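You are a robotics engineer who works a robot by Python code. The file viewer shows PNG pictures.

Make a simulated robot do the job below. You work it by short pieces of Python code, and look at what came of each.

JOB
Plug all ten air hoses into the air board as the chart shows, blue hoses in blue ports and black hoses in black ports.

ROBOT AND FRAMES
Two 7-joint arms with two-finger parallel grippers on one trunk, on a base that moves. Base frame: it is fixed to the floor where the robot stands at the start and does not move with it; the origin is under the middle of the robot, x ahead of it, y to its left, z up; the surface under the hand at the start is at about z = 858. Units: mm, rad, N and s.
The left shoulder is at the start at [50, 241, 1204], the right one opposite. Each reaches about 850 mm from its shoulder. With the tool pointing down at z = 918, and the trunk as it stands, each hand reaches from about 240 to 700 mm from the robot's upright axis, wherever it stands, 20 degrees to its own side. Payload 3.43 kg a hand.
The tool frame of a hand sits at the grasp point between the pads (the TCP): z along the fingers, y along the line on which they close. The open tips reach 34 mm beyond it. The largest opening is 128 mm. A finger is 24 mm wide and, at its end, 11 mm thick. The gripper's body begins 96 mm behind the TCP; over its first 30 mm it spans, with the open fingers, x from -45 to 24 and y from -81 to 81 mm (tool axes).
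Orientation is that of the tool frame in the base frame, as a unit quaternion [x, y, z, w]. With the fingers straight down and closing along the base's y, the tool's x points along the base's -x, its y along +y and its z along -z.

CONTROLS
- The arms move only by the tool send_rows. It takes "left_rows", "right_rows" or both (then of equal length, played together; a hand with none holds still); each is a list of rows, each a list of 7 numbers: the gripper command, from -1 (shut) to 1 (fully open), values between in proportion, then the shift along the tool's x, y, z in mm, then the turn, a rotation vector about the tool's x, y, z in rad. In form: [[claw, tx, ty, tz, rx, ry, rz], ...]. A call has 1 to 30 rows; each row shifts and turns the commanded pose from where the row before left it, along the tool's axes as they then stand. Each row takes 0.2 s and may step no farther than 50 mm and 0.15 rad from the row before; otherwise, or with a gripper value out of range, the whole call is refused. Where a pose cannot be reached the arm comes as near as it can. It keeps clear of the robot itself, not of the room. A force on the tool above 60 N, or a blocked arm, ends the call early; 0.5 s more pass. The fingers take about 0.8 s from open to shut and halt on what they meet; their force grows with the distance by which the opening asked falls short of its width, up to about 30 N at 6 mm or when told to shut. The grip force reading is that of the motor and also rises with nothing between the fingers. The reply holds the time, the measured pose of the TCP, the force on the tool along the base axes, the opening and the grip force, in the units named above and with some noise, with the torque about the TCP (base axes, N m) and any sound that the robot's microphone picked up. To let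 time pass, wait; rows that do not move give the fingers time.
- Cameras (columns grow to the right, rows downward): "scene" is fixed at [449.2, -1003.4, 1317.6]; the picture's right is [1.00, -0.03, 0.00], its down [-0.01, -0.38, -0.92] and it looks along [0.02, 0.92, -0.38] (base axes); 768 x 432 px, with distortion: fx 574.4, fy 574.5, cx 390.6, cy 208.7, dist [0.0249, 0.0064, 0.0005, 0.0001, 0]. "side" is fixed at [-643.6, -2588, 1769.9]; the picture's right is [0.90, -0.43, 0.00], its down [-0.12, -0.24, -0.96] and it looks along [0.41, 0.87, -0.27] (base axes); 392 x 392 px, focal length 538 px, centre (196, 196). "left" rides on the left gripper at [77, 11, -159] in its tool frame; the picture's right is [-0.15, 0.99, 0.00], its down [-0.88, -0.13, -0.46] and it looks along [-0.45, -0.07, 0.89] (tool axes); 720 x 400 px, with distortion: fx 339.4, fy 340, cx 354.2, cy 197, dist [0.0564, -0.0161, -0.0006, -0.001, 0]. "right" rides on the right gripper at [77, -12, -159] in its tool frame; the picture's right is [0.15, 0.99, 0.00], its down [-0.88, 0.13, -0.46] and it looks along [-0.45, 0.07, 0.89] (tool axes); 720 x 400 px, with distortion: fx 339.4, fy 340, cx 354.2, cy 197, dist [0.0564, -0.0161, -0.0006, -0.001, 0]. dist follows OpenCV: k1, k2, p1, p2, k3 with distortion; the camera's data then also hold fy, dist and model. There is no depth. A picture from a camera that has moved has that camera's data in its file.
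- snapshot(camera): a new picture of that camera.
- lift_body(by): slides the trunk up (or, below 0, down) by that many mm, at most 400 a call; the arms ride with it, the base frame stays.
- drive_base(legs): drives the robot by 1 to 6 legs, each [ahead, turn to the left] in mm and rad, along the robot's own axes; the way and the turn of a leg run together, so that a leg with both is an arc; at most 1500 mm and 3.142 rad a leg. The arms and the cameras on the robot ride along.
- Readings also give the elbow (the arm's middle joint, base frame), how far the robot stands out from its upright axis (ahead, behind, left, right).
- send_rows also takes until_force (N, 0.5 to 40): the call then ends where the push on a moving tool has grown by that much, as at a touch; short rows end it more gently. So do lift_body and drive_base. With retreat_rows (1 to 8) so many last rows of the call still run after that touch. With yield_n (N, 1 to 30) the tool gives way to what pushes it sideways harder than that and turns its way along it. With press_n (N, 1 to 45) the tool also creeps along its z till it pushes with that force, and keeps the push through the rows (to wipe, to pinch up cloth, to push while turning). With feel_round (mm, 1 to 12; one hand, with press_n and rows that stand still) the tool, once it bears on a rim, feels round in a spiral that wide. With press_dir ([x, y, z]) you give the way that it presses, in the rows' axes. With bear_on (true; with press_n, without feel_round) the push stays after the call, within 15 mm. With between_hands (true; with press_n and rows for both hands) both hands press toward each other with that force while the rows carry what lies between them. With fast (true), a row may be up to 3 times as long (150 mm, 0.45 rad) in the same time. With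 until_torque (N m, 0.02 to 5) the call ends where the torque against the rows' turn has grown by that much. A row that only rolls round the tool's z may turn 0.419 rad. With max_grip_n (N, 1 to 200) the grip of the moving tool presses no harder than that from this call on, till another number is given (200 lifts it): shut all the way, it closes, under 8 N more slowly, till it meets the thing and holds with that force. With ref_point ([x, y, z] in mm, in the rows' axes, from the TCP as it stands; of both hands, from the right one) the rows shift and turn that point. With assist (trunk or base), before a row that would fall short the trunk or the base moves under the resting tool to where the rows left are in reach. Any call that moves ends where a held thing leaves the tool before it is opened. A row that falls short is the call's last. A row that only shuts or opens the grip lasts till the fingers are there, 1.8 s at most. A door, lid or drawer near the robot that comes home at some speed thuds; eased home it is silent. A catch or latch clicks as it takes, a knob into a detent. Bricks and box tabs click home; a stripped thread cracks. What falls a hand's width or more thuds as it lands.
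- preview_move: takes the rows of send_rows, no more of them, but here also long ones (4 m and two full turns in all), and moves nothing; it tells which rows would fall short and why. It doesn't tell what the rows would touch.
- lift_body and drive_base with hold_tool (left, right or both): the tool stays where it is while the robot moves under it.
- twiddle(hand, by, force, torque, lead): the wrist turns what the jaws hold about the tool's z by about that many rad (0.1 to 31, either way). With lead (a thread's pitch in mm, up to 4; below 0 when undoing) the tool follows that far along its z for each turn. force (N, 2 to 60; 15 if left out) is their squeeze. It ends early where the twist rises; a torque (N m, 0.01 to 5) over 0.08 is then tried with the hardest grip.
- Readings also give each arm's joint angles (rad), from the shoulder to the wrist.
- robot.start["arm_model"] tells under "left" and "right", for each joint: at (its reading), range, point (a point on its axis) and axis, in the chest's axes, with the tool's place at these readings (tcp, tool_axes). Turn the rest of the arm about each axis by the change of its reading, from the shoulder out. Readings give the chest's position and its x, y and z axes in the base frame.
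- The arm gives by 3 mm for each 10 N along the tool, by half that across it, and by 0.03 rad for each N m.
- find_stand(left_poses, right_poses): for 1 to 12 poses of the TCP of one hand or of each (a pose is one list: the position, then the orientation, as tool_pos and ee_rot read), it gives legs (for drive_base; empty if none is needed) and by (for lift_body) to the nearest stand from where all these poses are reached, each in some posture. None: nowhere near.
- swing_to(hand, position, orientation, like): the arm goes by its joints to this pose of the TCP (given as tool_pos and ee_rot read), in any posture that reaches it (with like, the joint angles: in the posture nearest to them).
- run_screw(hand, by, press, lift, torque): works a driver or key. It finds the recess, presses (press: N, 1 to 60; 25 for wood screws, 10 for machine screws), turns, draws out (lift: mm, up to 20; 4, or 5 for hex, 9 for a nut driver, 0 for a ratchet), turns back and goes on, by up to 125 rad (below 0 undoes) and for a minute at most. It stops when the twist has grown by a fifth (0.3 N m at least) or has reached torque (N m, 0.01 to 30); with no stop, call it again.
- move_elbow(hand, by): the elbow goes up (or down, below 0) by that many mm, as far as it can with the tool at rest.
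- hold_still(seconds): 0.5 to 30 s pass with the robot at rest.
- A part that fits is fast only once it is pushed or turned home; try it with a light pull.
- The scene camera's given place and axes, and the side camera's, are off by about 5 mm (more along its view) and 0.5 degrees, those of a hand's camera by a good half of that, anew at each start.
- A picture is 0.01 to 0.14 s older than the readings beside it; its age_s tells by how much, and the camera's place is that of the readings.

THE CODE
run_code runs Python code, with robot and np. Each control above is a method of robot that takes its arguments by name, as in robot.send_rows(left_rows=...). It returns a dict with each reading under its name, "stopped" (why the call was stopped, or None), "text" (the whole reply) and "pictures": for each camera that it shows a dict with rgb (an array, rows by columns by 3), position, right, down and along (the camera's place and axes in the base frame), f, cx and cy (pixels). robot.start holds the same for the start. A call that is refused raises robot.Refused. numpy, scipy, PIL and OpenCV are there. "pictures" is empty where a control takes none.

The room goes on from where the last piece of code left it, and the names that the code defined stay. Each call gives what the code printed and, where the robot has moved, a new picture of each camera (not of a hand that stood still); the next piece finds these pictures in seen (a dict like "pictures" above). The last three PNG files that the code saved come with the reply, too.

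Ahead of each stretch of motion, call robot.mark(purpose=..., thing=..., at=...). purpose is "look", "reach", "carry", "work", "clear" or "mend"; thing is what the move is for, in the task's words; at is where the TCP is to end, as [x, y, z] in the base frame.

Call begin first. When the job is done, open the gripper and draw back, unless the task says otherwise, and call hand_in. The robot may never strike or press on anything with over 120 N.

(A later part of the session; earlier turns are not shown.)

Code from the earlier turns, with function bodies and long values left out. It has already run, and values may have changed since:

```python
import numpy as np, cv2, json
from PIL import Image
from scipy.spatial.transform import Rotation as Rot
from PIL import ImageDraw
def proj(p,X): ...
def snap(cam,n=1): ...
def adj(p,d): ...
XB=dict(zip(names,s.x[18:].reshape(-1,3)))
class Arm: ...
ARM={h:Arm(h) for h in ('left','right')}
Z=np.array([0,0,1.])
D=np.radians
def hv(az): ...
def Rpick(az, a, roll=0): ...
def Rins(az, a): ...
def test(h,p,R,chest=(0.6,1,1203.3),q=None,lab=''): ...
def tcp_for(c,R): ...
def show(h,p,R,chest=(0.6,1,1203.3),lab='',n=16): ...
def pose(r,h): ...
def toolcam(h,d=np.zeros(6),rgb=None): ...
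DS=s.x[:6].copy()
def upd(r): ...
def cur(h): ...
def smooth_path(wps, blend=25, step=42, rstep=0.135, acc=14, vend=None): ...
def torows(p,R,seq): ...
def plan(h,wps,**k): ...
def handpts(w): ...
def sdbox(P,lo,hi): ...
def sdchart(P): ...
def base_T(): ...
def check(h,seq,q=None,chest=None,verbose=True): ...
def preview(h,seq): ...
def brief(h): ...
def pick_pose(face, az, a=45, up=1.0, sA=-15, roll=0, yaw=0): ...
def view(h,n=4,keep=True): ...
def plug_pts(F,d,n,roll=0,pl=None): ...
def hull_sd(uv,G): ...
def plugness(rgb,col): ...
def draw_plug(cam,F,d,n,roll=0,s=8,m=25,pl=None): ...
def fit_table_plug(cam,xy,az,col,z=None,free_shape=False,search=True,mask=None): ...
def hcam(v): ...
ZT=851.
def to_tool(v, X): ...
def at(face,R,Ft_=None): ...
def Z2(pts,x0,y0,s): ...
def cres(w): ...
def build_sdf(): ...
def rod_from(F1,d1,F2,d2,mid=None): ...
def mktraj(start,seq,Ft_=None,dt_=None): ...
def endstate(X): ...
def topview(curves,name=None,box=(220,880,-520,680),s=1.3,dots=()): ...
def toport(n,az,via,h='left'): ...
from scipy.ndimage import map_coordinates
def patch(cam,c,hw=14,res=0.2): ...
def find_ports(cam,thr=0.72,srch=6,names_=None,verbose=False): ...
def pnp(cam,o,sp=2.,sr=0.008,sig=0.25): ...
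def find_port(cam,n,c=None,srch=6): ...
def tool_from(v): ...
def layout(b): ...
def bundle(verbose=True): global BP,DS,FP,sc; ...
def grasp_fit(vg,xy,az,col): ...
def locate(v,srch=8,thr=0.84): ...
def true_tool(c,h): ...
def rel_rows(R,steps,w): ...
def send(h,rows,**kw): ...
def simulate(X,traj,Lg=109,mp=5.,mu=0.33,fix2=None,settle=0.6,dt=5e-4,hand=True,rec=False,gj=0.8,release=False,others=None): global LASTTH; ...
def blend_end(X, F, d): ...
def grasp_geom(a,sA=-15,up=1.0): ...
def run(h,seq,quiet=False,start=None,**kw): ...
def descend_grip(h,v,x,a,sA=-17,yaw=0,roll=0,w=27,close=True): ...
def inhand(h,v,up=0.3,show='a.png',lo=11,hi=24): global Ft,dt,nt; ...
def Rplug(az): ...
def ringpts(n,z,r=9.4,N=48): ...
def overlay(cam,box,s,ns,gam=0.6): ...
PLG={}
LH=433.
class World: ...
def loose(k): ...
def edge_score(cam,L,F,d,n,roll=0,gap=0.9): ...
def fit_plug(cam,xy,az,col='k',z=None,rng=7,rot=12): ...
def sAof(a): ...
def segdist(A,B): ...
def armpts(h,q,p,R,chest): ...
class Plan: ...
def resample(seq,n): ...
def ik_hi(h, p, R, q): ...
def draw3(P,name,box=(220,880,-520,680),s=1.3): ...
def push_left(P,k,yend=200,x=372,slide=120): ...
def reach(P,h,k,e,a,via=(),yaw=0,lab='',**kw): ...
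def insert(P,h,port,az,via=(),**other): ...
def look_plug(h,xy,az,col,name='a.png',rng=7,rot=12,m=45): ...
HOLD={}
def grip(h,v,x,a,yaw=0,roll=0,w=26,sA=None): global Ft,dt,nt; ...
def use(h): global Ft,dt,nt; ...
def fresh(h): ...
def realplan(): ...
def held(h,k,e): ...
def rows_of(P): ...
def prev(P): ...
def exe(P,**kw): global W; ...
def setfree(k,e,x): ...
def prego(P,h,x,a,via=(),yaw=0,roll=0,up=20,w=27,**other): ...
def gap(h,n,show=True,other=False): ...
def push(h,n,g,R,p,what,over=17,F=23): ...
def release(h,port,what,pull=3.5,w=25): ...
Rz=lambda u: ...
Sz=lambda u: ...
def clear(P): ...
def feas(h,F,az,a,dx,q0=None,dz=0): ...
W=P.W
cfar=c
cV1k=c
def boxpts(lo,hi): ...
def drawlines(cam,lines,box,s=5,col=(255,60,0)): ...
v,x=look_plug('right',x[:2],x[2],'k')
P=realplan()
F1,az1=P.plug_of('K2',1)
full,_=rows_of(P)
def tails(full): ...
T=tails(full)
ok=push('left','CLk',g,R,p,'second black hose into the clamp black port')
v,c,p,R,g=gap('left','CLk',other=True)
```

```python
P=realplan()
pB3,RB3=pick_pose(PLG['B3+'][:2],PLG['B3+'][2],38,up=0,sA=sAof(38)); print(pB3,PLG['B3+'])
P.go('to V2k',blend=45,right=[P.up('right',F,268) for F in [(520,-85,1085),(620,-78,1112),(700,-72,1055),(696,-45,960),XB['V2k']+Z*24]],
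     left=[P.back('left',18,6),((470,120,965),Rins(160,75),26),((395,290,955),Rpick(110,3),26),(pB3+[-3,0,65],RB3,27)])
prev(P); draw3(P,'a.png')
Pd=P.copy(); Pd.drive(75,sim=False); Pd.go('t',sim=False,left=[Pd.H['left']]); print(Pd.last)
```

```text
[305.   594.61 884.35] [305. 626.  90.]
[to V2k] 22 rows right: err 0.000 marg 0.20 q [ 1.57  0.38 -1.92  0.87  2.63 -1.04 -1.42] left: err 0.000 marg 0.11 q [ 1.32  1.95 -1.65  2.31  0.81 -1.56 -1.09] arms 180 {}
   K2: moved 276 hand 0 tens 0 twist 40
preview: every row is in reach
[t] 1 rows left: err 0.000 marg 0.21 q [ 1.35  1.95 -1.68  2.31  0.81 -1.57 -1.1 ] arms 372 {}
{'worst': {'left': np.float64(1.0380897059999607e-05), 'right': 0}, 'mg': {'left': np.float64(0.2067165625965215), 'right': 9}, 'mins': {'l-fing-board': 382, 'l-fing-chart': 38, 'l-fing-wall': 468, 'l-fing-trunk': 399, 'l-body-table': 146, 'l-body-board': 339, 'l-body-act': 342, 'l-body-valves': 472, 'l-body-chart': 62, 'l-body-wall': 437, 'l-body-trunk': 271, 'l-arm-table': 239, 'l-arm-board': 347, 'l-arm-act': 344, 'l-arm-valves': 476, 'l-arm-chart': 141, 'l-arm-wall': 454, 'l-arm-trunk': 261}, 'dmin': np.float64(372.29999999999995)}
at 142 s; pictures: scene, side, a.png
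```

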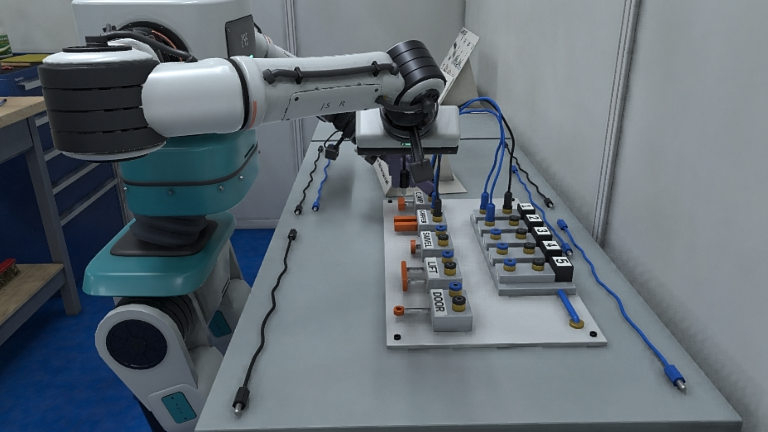

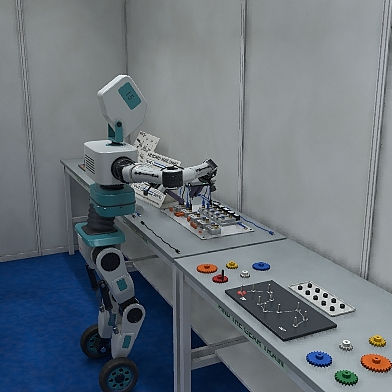

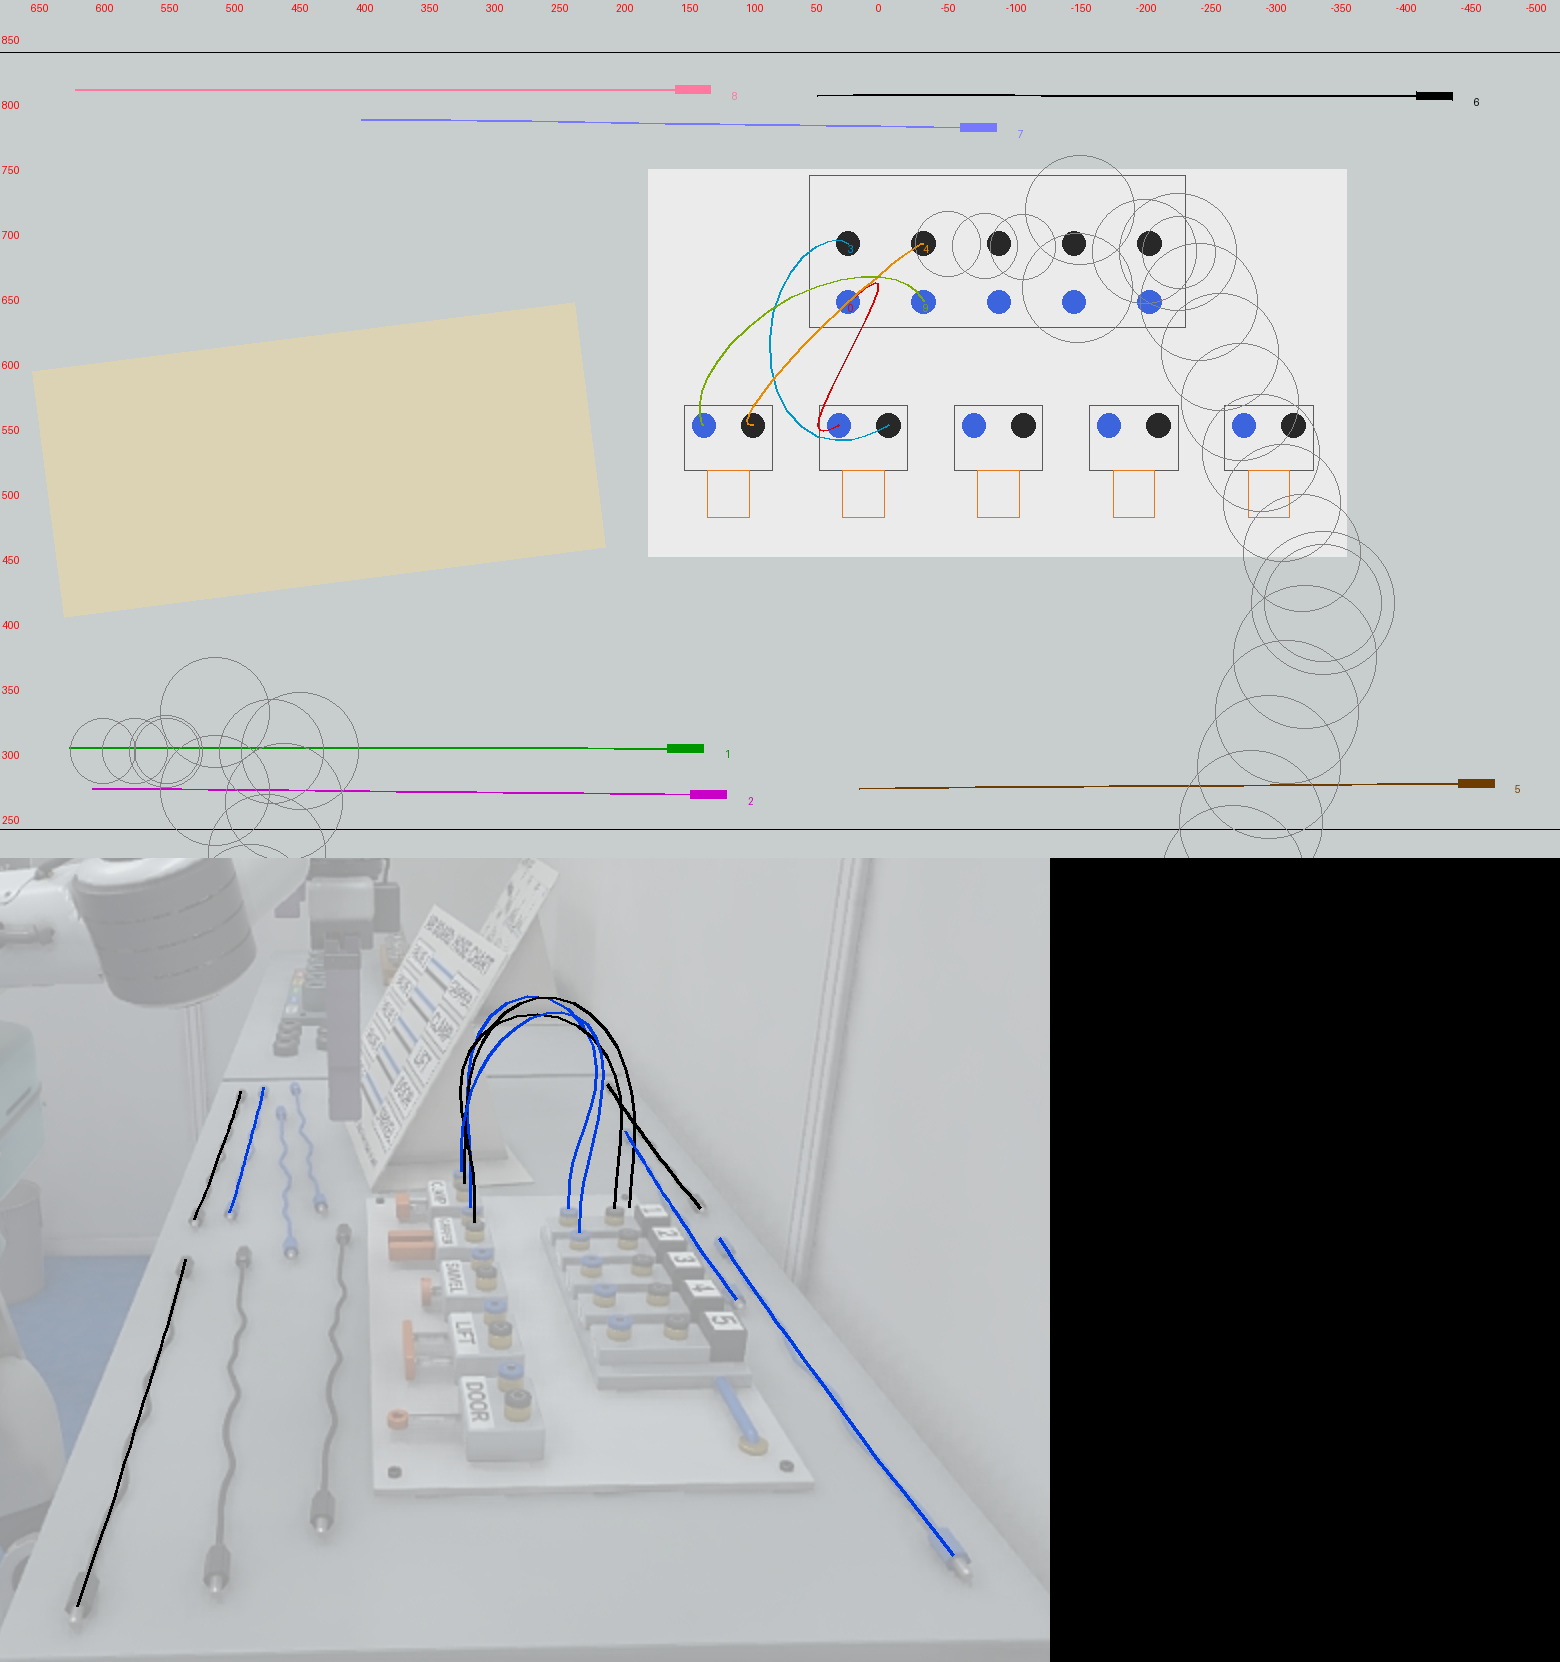

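```python
robot.mark(purpose='carry',thing='second black hose to valve 2 black port',at=P.H['right'][0].tolist())
r=exe(P); v,c,p,R,g=gap('right','V2k')
```

```text
preview: every row is in reach
right t 146.9 pos [692.3 -53.1 959.6] F [0.0, -0.4, -0.6] T [-0.02, 0.0, 0.0] open 14.6 grip 30.5 q [1.482, 0.394, -1.703, 0.867, 2.412, -1.079, -1.34] stopped None
   off target [ 0.49  3.09 -0.68] [ 0.1  -0.05  0.04]
left t 146.9 pos [300.9 594.6 948.3] F [-0.3, -0.5, 0.3] T [0.0, -0.01, 0.01] open 26.6 grip 0.0 q [0.97, 1.967, -1.414, 2.318, 0.841, -1.426, -0.984] stopped None
   off target [-1.1  -0.01 -1.05] [-0.21 -1.18 -0.06]
chest [71.9, 0.3, 1205.7]
face-port [ 0.5   0.76 24.28] axis [-0. -0. -1.] ports ['SWb', 'V2k', 'V3b', 'V3k'] (array([-1.29, -0.4 , -0.36]), np.float64(0.07))
at 147 s; pictures: scene, right, left, side, a.png
```

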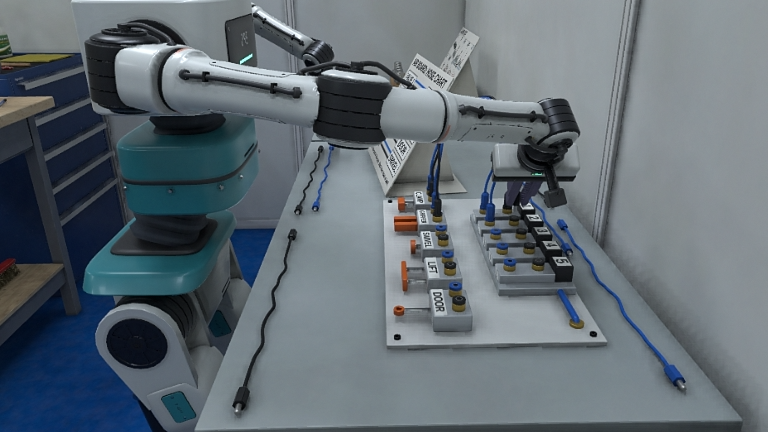

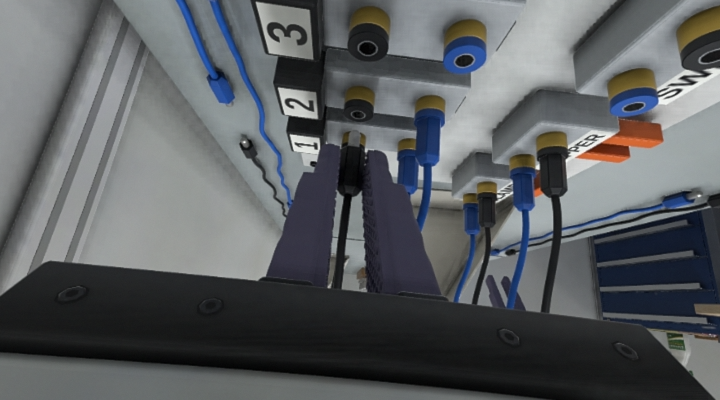

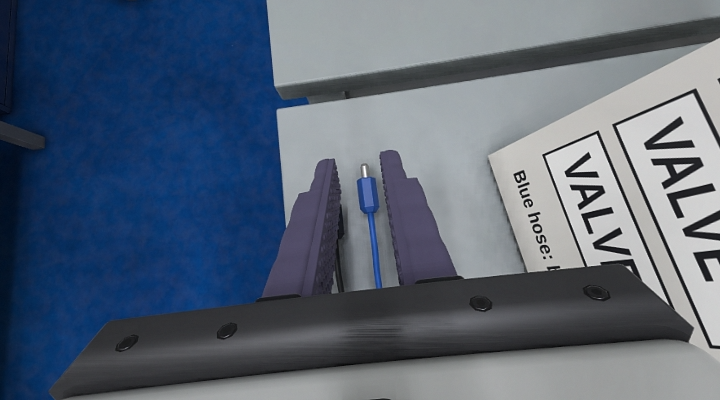

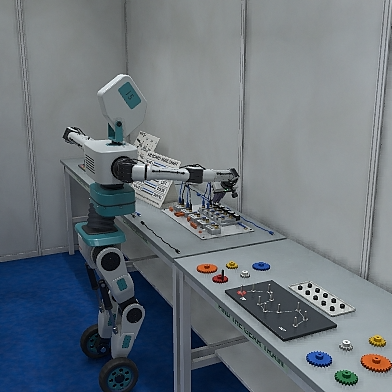

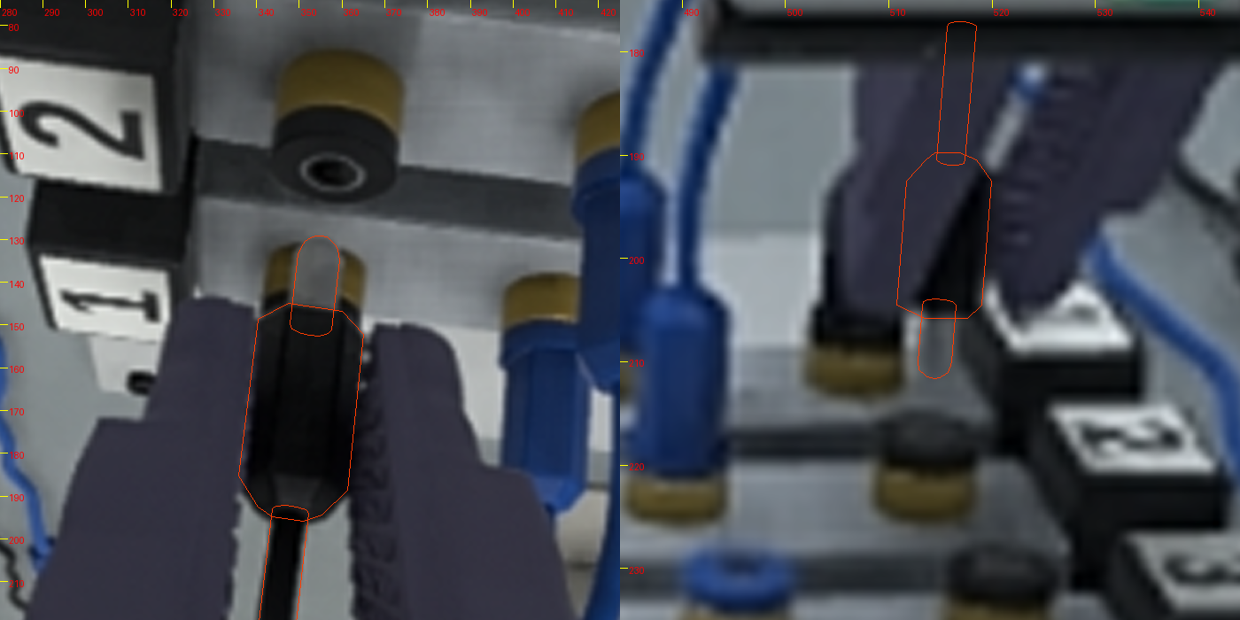

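```python
vV2k=v; cV2k=c
ok=push('right','V2k',g,R,p,'second black hose into valve 2 black port')
v,c,p,R,g=gap('right','V2k')
if ok: release('right','V2k','second black hose at valve 2',pull=4,w=24)
```

```text
>> ['heard: snap', "stopped in row 12 (right hand): the force on the tool changed by as much as was asked; the commanded pose now lies on the row's line, as far along as the tool got"]
right t 150.1 pos [691.5 -54.6 935. ] F [-1.6, 0.6, 3.5] T [0.14, 0.01, 0.1] open 14.6 grip 29.7 q [1.408, 0.377, -1.655, 0.81, 2.396, -1.087, -1.4] stopped stopped in row 12 (right hand): the force on the tool changed by as much as was asked; the commanded pose now lies on the row's line, as far along as the tool got
face-port [-0.01  0.54 -0.57] axis [-0.    0.02 -1.  ] ports ['SWb', 'V3b', 'V3k'] (array([-1.51,  0.67,  0.07]), np.float64(0.1))
right t 150.5 pos [693.9 -54.8 935.8] F [1.0, 2.3, -6.9] T [-0.06, -0.06, -0.02] open 14.6 grip 29.6 q [1.422, 0.379, -1.665, 0.829, 2.377, -1.082, -1.372] stopped None
   pull -6.9 rose 0.6
right t 152.2 pos [691.6 -53.9 936.3] F [0.1, -0.5, -1.0] T [-0.03, -0.01, 0.0] open 24.3 grip 0.1 q [1.424, 0.374, -1.665, 0.826, 2.372, -1.082, -1.368] stopped None
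at 152 s; pictures: scene, right, side, a.png
```

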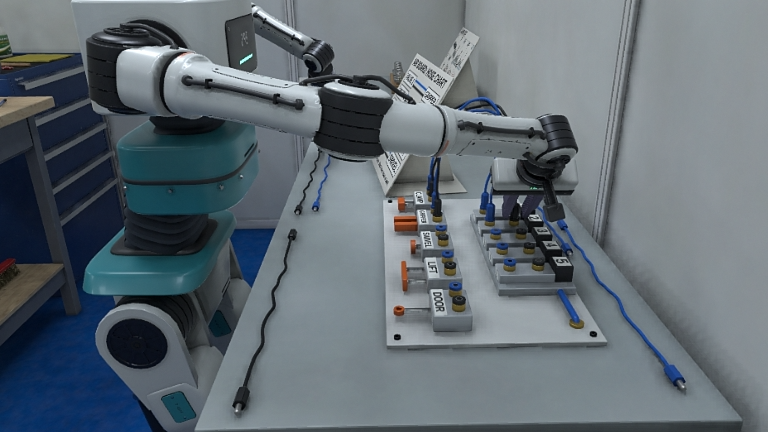

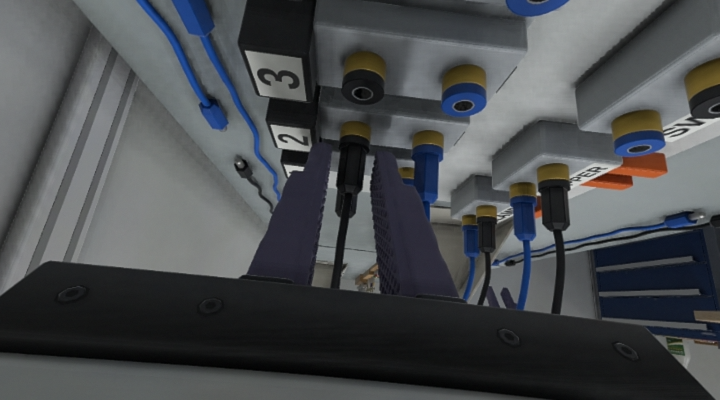

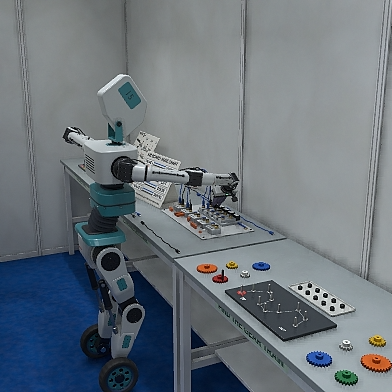

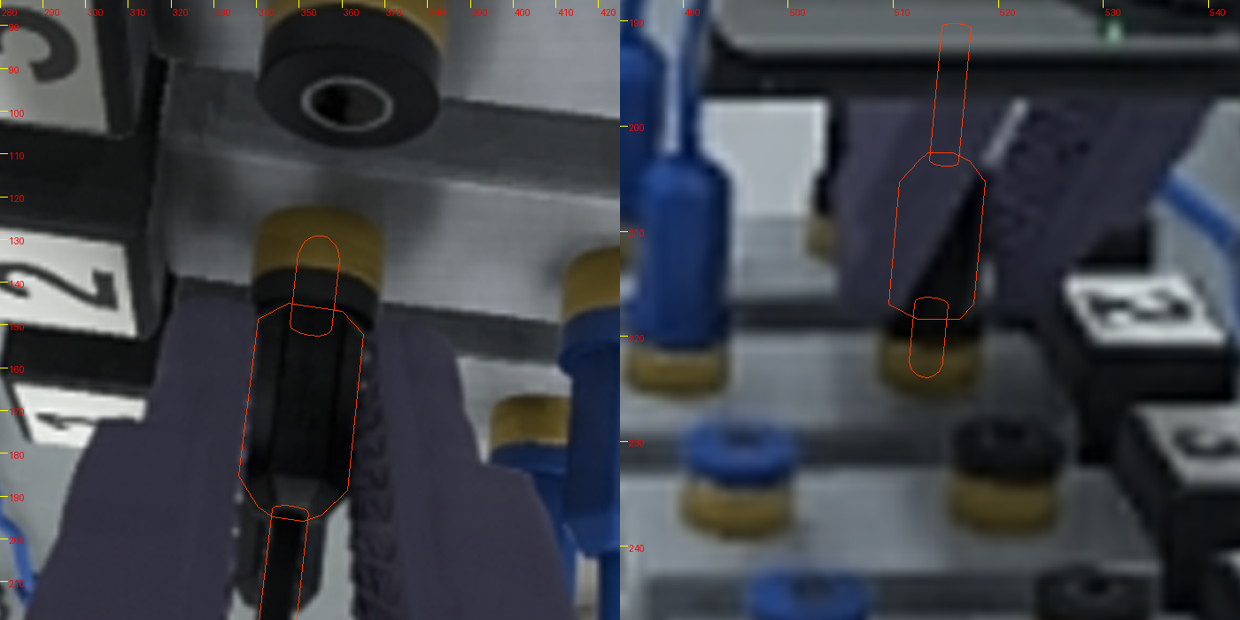

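```python
cnow=locate(view('right'),thr=.78)[0]; s1=adj(snap('scene',6),DS)
ims=[]
for nm,col in (('B5+','b'),('K5-','k'),('B4-','b'),('B5-','b'),('B4+','b'),('K5+','k')):
    row=[]
    for cn,cc in (('far',cfar),('V1k',cV1k),('V2k',cV2k),('now',cnow),('scene',s1)):
        u=proj(cc,np.array([[*PLG[nm][:2],857.5]]))[0]
        if not(5<u[0]<cc['rgb'].shape[1]-5 and 5<u[1]<cc['rgb'].shape[0]-5) or (np.array([*PLG[nm][:2],857.5])-cc['position'])@cc['along']<50: continue
        try:
            x,e=fit_plug(cc,PLG[nm][:2],PLG[nm][2],col,rng=10,rot=12); print(nm,cn,x,round(e,2))
            if nm in('B5+','K5-','B4-'): row.append(np.array(draw_plug(cc,np.r_[x[:2],ZT+6.5],hv(x[2]),Z,m=25 if cn!='scene' else 14).resize((330,330))))
        except Exception as ex: print(nm,cn,ex)
    if row: ims.append(np.hstack(row+[np.zeros((330,330,3),np.uint8)]*(5-len(row))))
Image.fromarray(np.vstack(ims)).save('a.png')
```

```text
B5+ far [804.99  43.8   90.46] 0.8
B5+ V1k [804.84  44.06  90.92] 0.56
B5+ V2k [804.93  43.39  90.73] 0.73
B5+ now [804.85  43.51  90.77] 0.71
B5+ scene [804.82  40.41  91.22] 0.66
K5- far [810.69 138.25 -90.27] 0.71
K5- V1k [810.96 139.57 -90.12] 0.7
K5- V2k [811.02 138.   -90.12] 0.71
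K5- now [810.57 137.84 -90.09] 0.69
K5- scene [826.35 156.84 -97.79] 0.49
B4- scene [781.9  -91.54 -91.35] 0.58
B5- scene [ 805.69 -441.38  -90.24] 0.74
B4+ far [787.11 397.17  90.  ] 0.73
B4+ V1k [787.69 397.83  89.39] 0.7
B4+ V2k [787.93 394.9   89.61] 0.36
B4+ now [804.59 350.02  88.86] 0.28
B4+ scene [787.4  316.39  95.03] 0.48
K5+ far [810.9  625.35  90.24] 0.77
K5+ V1k [812.7  619.46  88.35] 0.56
K5+ V2k [819.18 568.19  78.06] 0.3
K5+ now [816.69 703.66 118.82] 0.01
K5+ scene [812.01 604.08 124.96] 0.04
at 152 s; pictures: a.png
```

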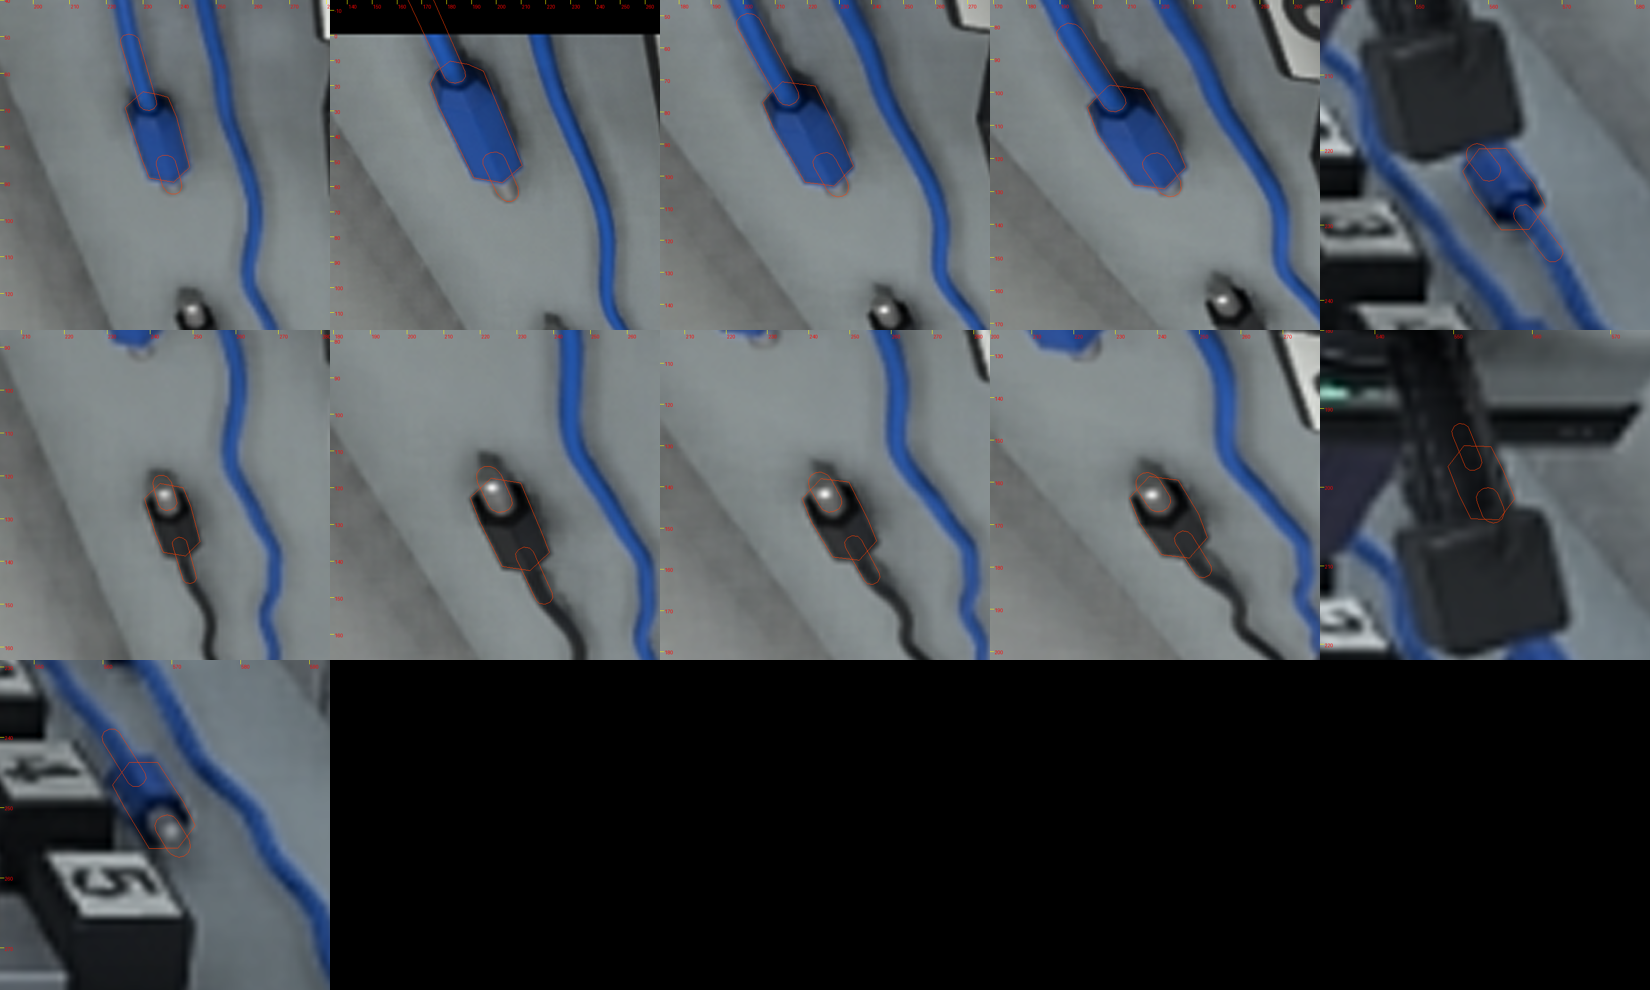

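```python
def topmap(cam,box,z,s=4):
    x0,x1,y0,y1=box; ys=np.arange(y1,y0,-1/s); xs=np.arange(x1,x0,-1/s)
    G=np.stack(np.meshgrid(xs,ys,indexing='ij'),-1).reshape(-1,2); Q=np.c_[G,np.full(len(G),z)]
    u=proj(cam,Q); ok=((Q-cam['position'])@cam['along'])>20
    im=np.stack([map_coordinates(cam['rgb'][...,i].astype(float),[u[:,1],u[:,0]],order=1,cval=0)*ok for i in range(3)],-1).reshape(len(xs),len(ys),3)
    im=Image.fromarray(np.clip(im,0,255).astype(np.uint8)); d=ImageDraw.Draw(im)
    for x in range(int(np.ceil(x0/10)*10),int(x1),10): d.line([(0,(x1-x)*s),(12,(x1-x)*s)],fill='red'); d.text((14,(x1-x)*s-5),str(x),fill='red')
    for y in range(int(np.ceil(y0/20)*20),int(y1),20): d.line([((y1-y)*s,0),((y1-y)*s,12)],fill='red'); d.text(((y1-y)*s-8,13),str(y),fill='red')
    for x in range(int(np.ceil(x0/10)*10),int(x1),10):
        for y in range(int(np.ceil(y0/20)*20),int(y1),20): d.point([((y1-y)*s+i,(x1-x)*s+j) for i in (0,1) for j in (0,1)],fill='yellow')
    return im
Image.fromarray(np.vstack([np.array(topmap(cc,(745,850,-110,200),854.,5)) for cc in (cfar,cV1k,cV2k)])).save('a.png')
```

```text
at 152 s; pictures: a.png
```

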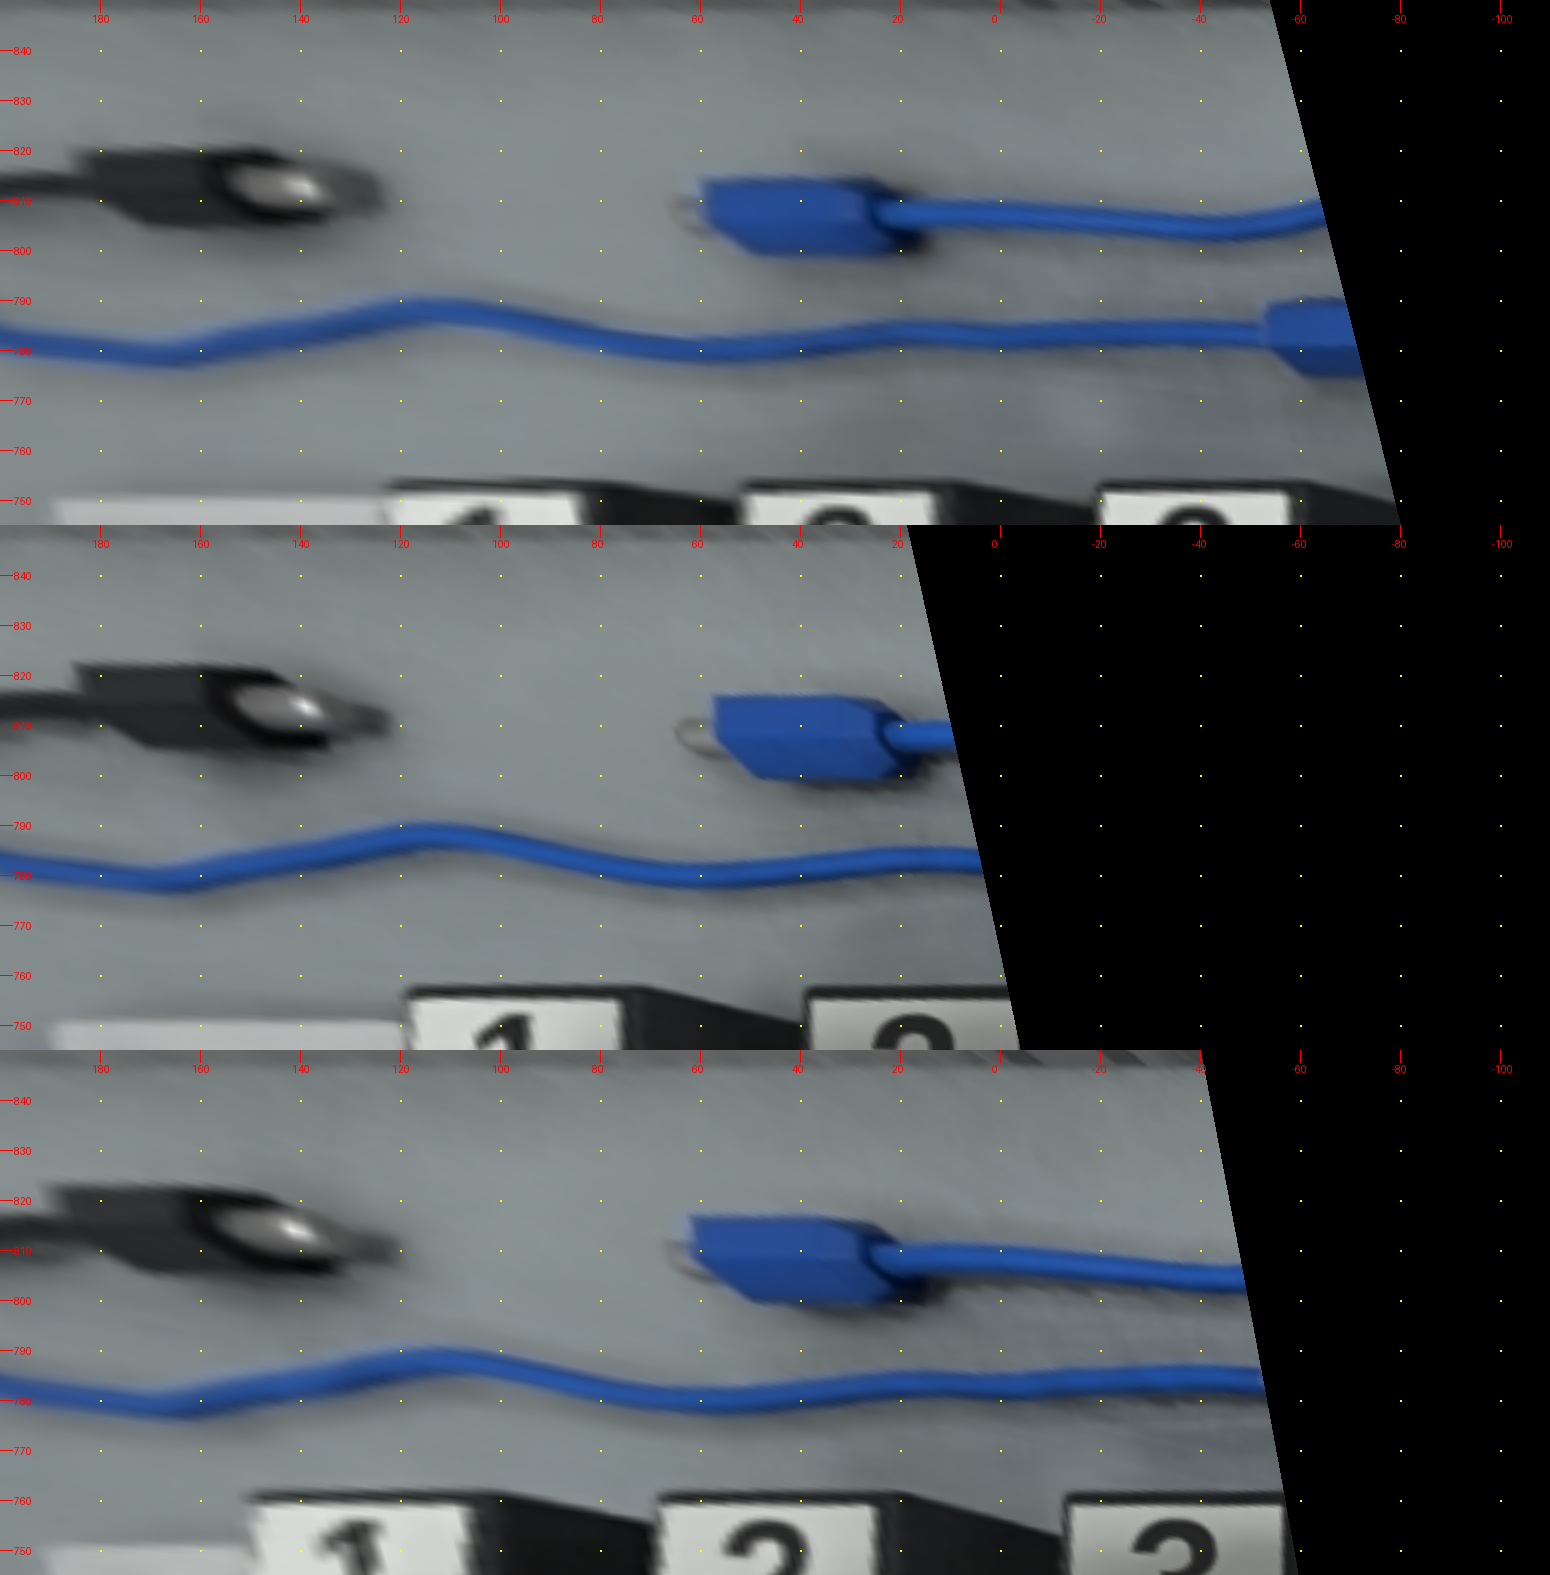

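```python
PLG['B5+']=np.array([804.9,43.6,90.7]); PLG['B5-']=np.array([805.7,-441.,-90.2]); PLG['K5-']=np.array([810.8,138.2,-90.1]); PLG['K5+']=np.array([811,624.,90.]); PLG['B4+']=np.array([787.3,397.5,90.]); PLG['B4-']=np.array([782.7,-88.,-90.])
for k in ('B5','B4','K5'): W.X[k]=loose(k)
# post / wall overlay
L=[np.linspace((x,y,700),(x,y,1300),30) for x,y in ((860,20),(860,-20),(877,20),(877,-20))]+[np.linspace((845,-500,851),(845,660,851),60)]
def vis(cc,L):
    out=[]
    for l in L:
        u=proj(cc,l); d=(l-cc['position']); ok=(d@cc['along'])>0.55*np.linalg.norm(d,axis=1)
        if ok.sum()>1: out.append(l[ok])
    return out
a=np.vstack([np.array(drawlines(cc,vis(cc,L),(0,0,300,280),s=3)) for cc in (cfar,cV2k)]); b=np.vstack([np.array(drawlines(cc,vis(cc,L),(0,0,300,280),s=3)) for cc in (cV1k,cnow)])
Image.fromarray(np.hstack([a,b])).save('a.png')
drawlines(s1,L+[np.linspace((236,-500,851),(236,660,851),60)]+[np.linspace((142,-200,z),(142,200,z),6) for z in (850,900)],(0,0,768,432),s=2).save('b.png')
```

```text
at 152 s; pictures: a.png, b.png
```

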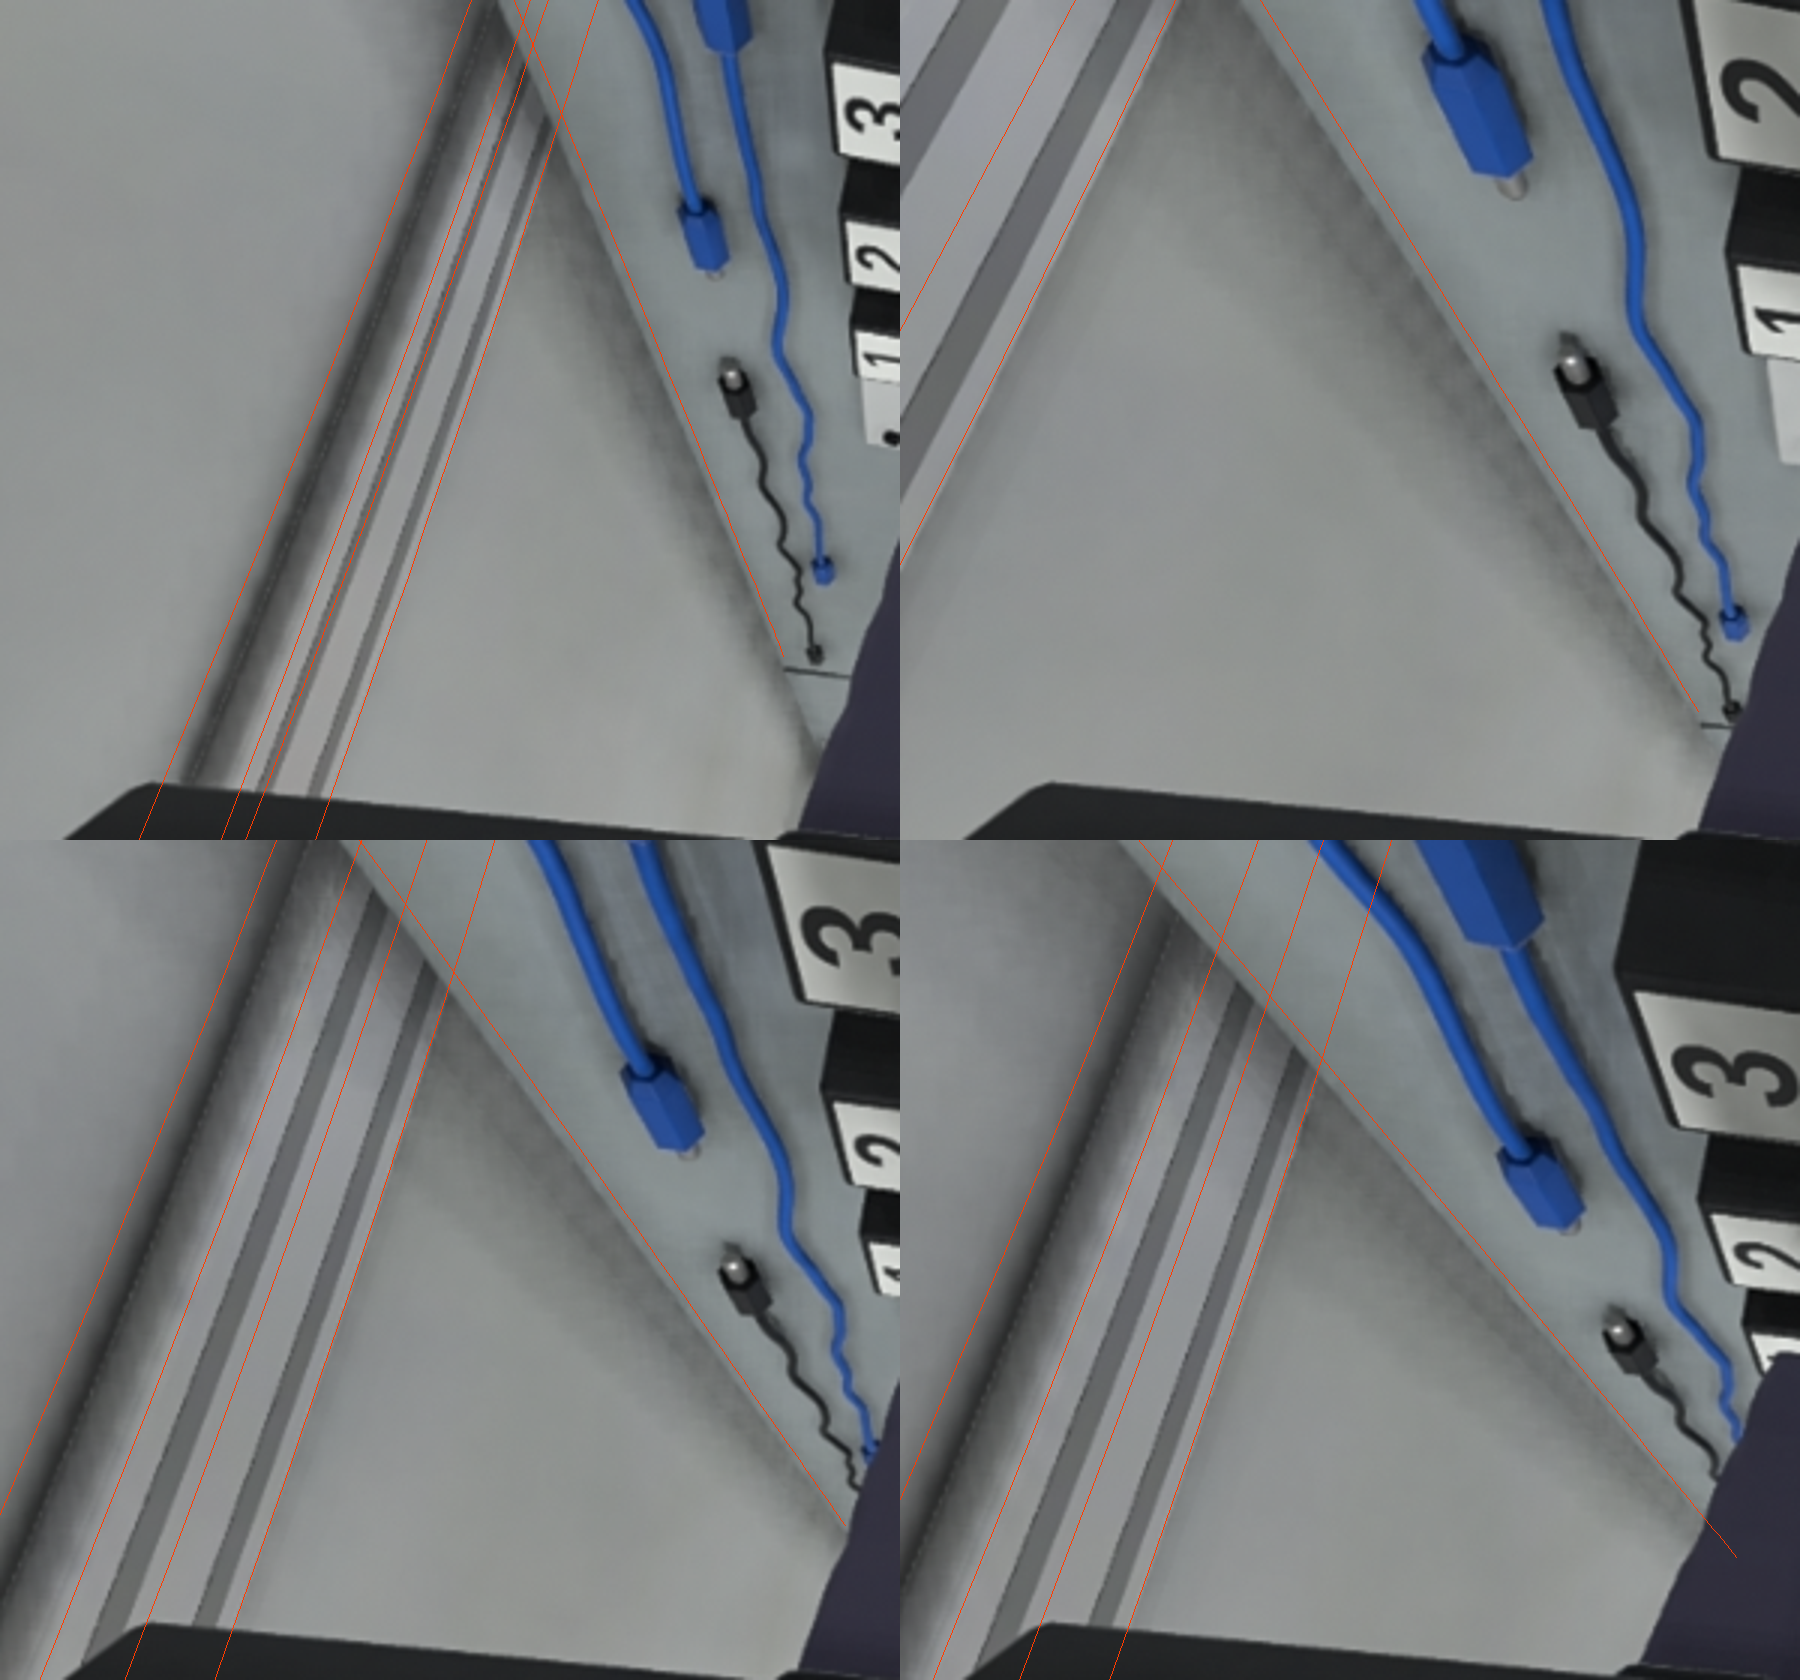

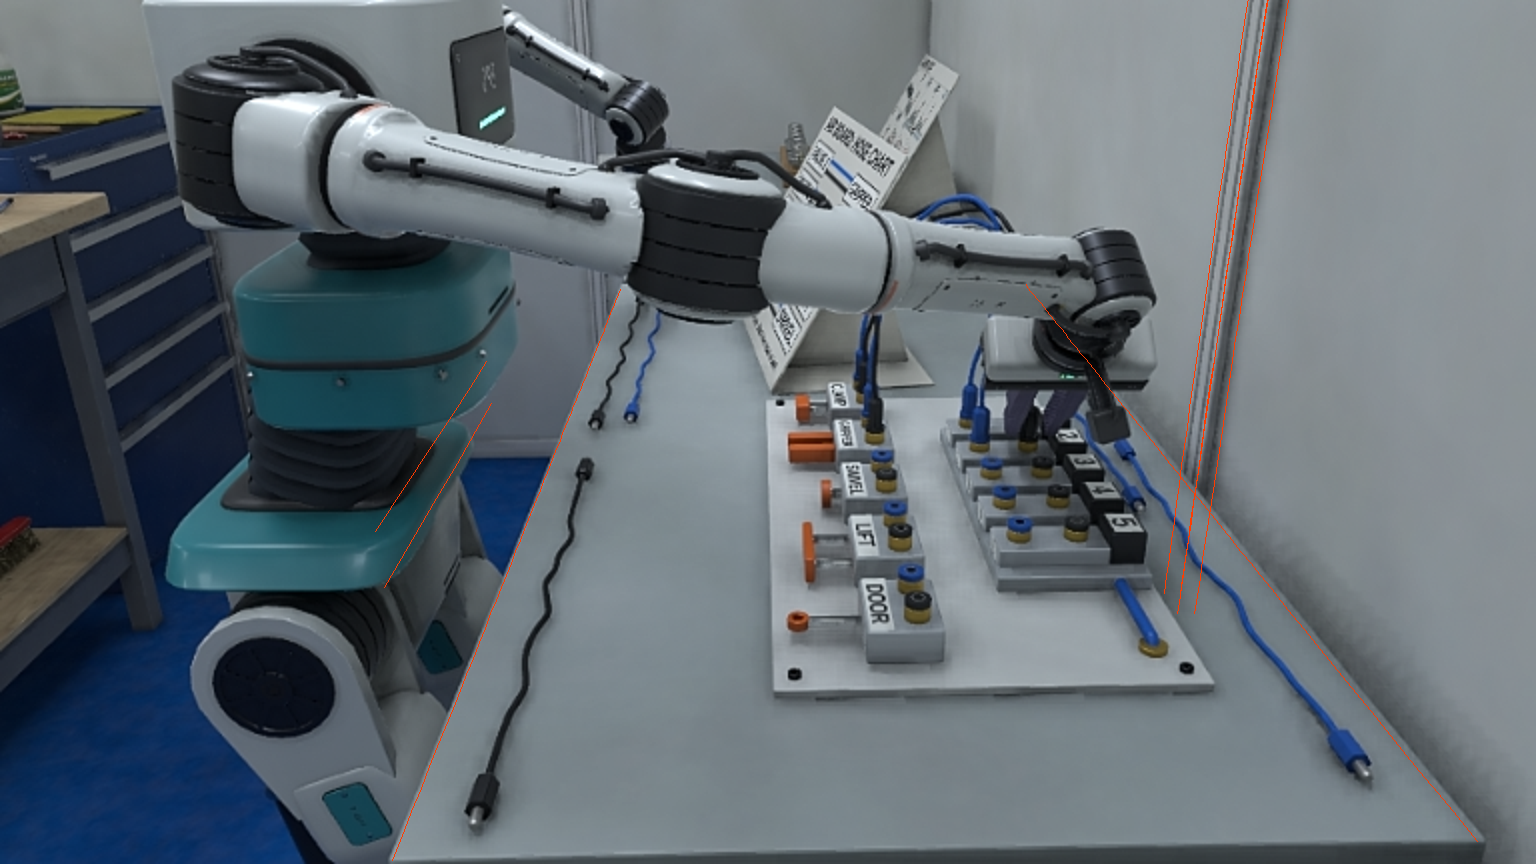

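```python
print(ARM['right'].rng.T)
def rollz(R,deg): return R@Rot.from_rotvec([0,0,D(deg)]).as_matrix()
P=realplan(); p0,R0,_=P.H['right']
Rg=Rpick(90.7-16,42); print('roll needed',np.degrees(Rot.from_matrix(R0.T@Rg).as_rotvec()))
for sgn in (1,-1):
    P=realplan(); Rm=rollz(Rins(260,47),sgn*90)
    P.go('off',sim=False,right=[P.back('right',60,12),((690,-130,1000),Rm,14),((715,-70,960),Rg,14)]); print('  cam side',Rm[:,0])
```

```text
[[-1.15 -0.4  -2.57  0.03 -2.86 -2.01 -3.  ]
 [ 2.97  2.57  2.57  2.51  2.86  2.01  3.  ]]
roll needed [  -5.66   13.96 -169.79]
[off] 29 rows right: err 0.000 marg 0.20 q [ 1.64  0.41 -1.99  0.99  2.54 -0.84  2.  ] arms 372 {}
  cam side [-0.98  0.17 -0.  ]
[off] 27 rows right: err 1.430 marg 0.03 q [ 1.75  0.35 -2.27  0.99 -0.26  0.79 -1.3 ] arms 372 {}
  cam side [ 0.98 -0.17 -0.  ]
at 152 s; pictures: none, as the robot has not moved
```

```python
P=realplan(); a=42; yaw=-16
Rg=Rpick(90.7+yaw,a); Rm=rollz(Rins(260,47),90)
P.go('off',right=[P.back('right',55,12),((705,-115,1000),Rm,14),((725,-70,955),Rg,14)])
P.drive(66); Q0=P.copy()
reach(P,'right','B5',0,a,yaw=yaw); Q1=P.copy()
F0,az0=P.plug_of('B5',0)
def mid(h,F,R): return (at(F,R,P.hold[h][3]),R,0)
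Rmid=rollz(Rpick(72,a),-90)
P.go('to LIb',blend=40,right=[mid('right',F0+[-4,-8,45],Rg),mid('right',(775,-60,965),rollz(Rg,-30)),mid('right',(670,-125,985),Rmid),P.up('right',(570,-165,950),252),P.up('right',XB['LIb']+Z*24,250)])
P.go('in',right=[P.up('right',XB['LIb'],250)],rep=False,settle=.2); P.seat('right','LIb'); draw3(P,'a.png'); Q2=P.copy()
```

```text
[off] 29 rows right: err 0.000 marg 0.22 q [ 1.61  0.37 -1.99  0.9   2.56 -0.87  1.96] arms 372 {}
   K1: moved 13 hand 0 tens 0 twist 134
   K2: moved 24 hand 0 tens 0 twist 40
   
[reach B5+] 6 rows right: err 0.000 marg 0.31 q [ 1.42  0.08 -1.94  0.54  2.55 -0.85  1.92] arms 372 {'r-fing-board': 23, 'r-fing-wall': 24, 'r-body-valves': 20, 'r-body-wall': 27}
   B4: moved 0 hand 9 tens 1 free+ (array([787., 399., 858.]), 90, 2) free- (array([782., -89., 858.]), -91, 2)
[to LIb] 28 rows right: err 0.000 marg 0.31 q [ 1.65  1.4  -1.97  2.13  2.04 -0.61 -0.87] arms 372 {'r-body-valves': 27, 'r-body-wall': 29}
   B5: moved 341 hand 0 tens 4 free- (array([ 816., -475.,  857.]), -49, 1)
at 152 s; pictures: a.png
```

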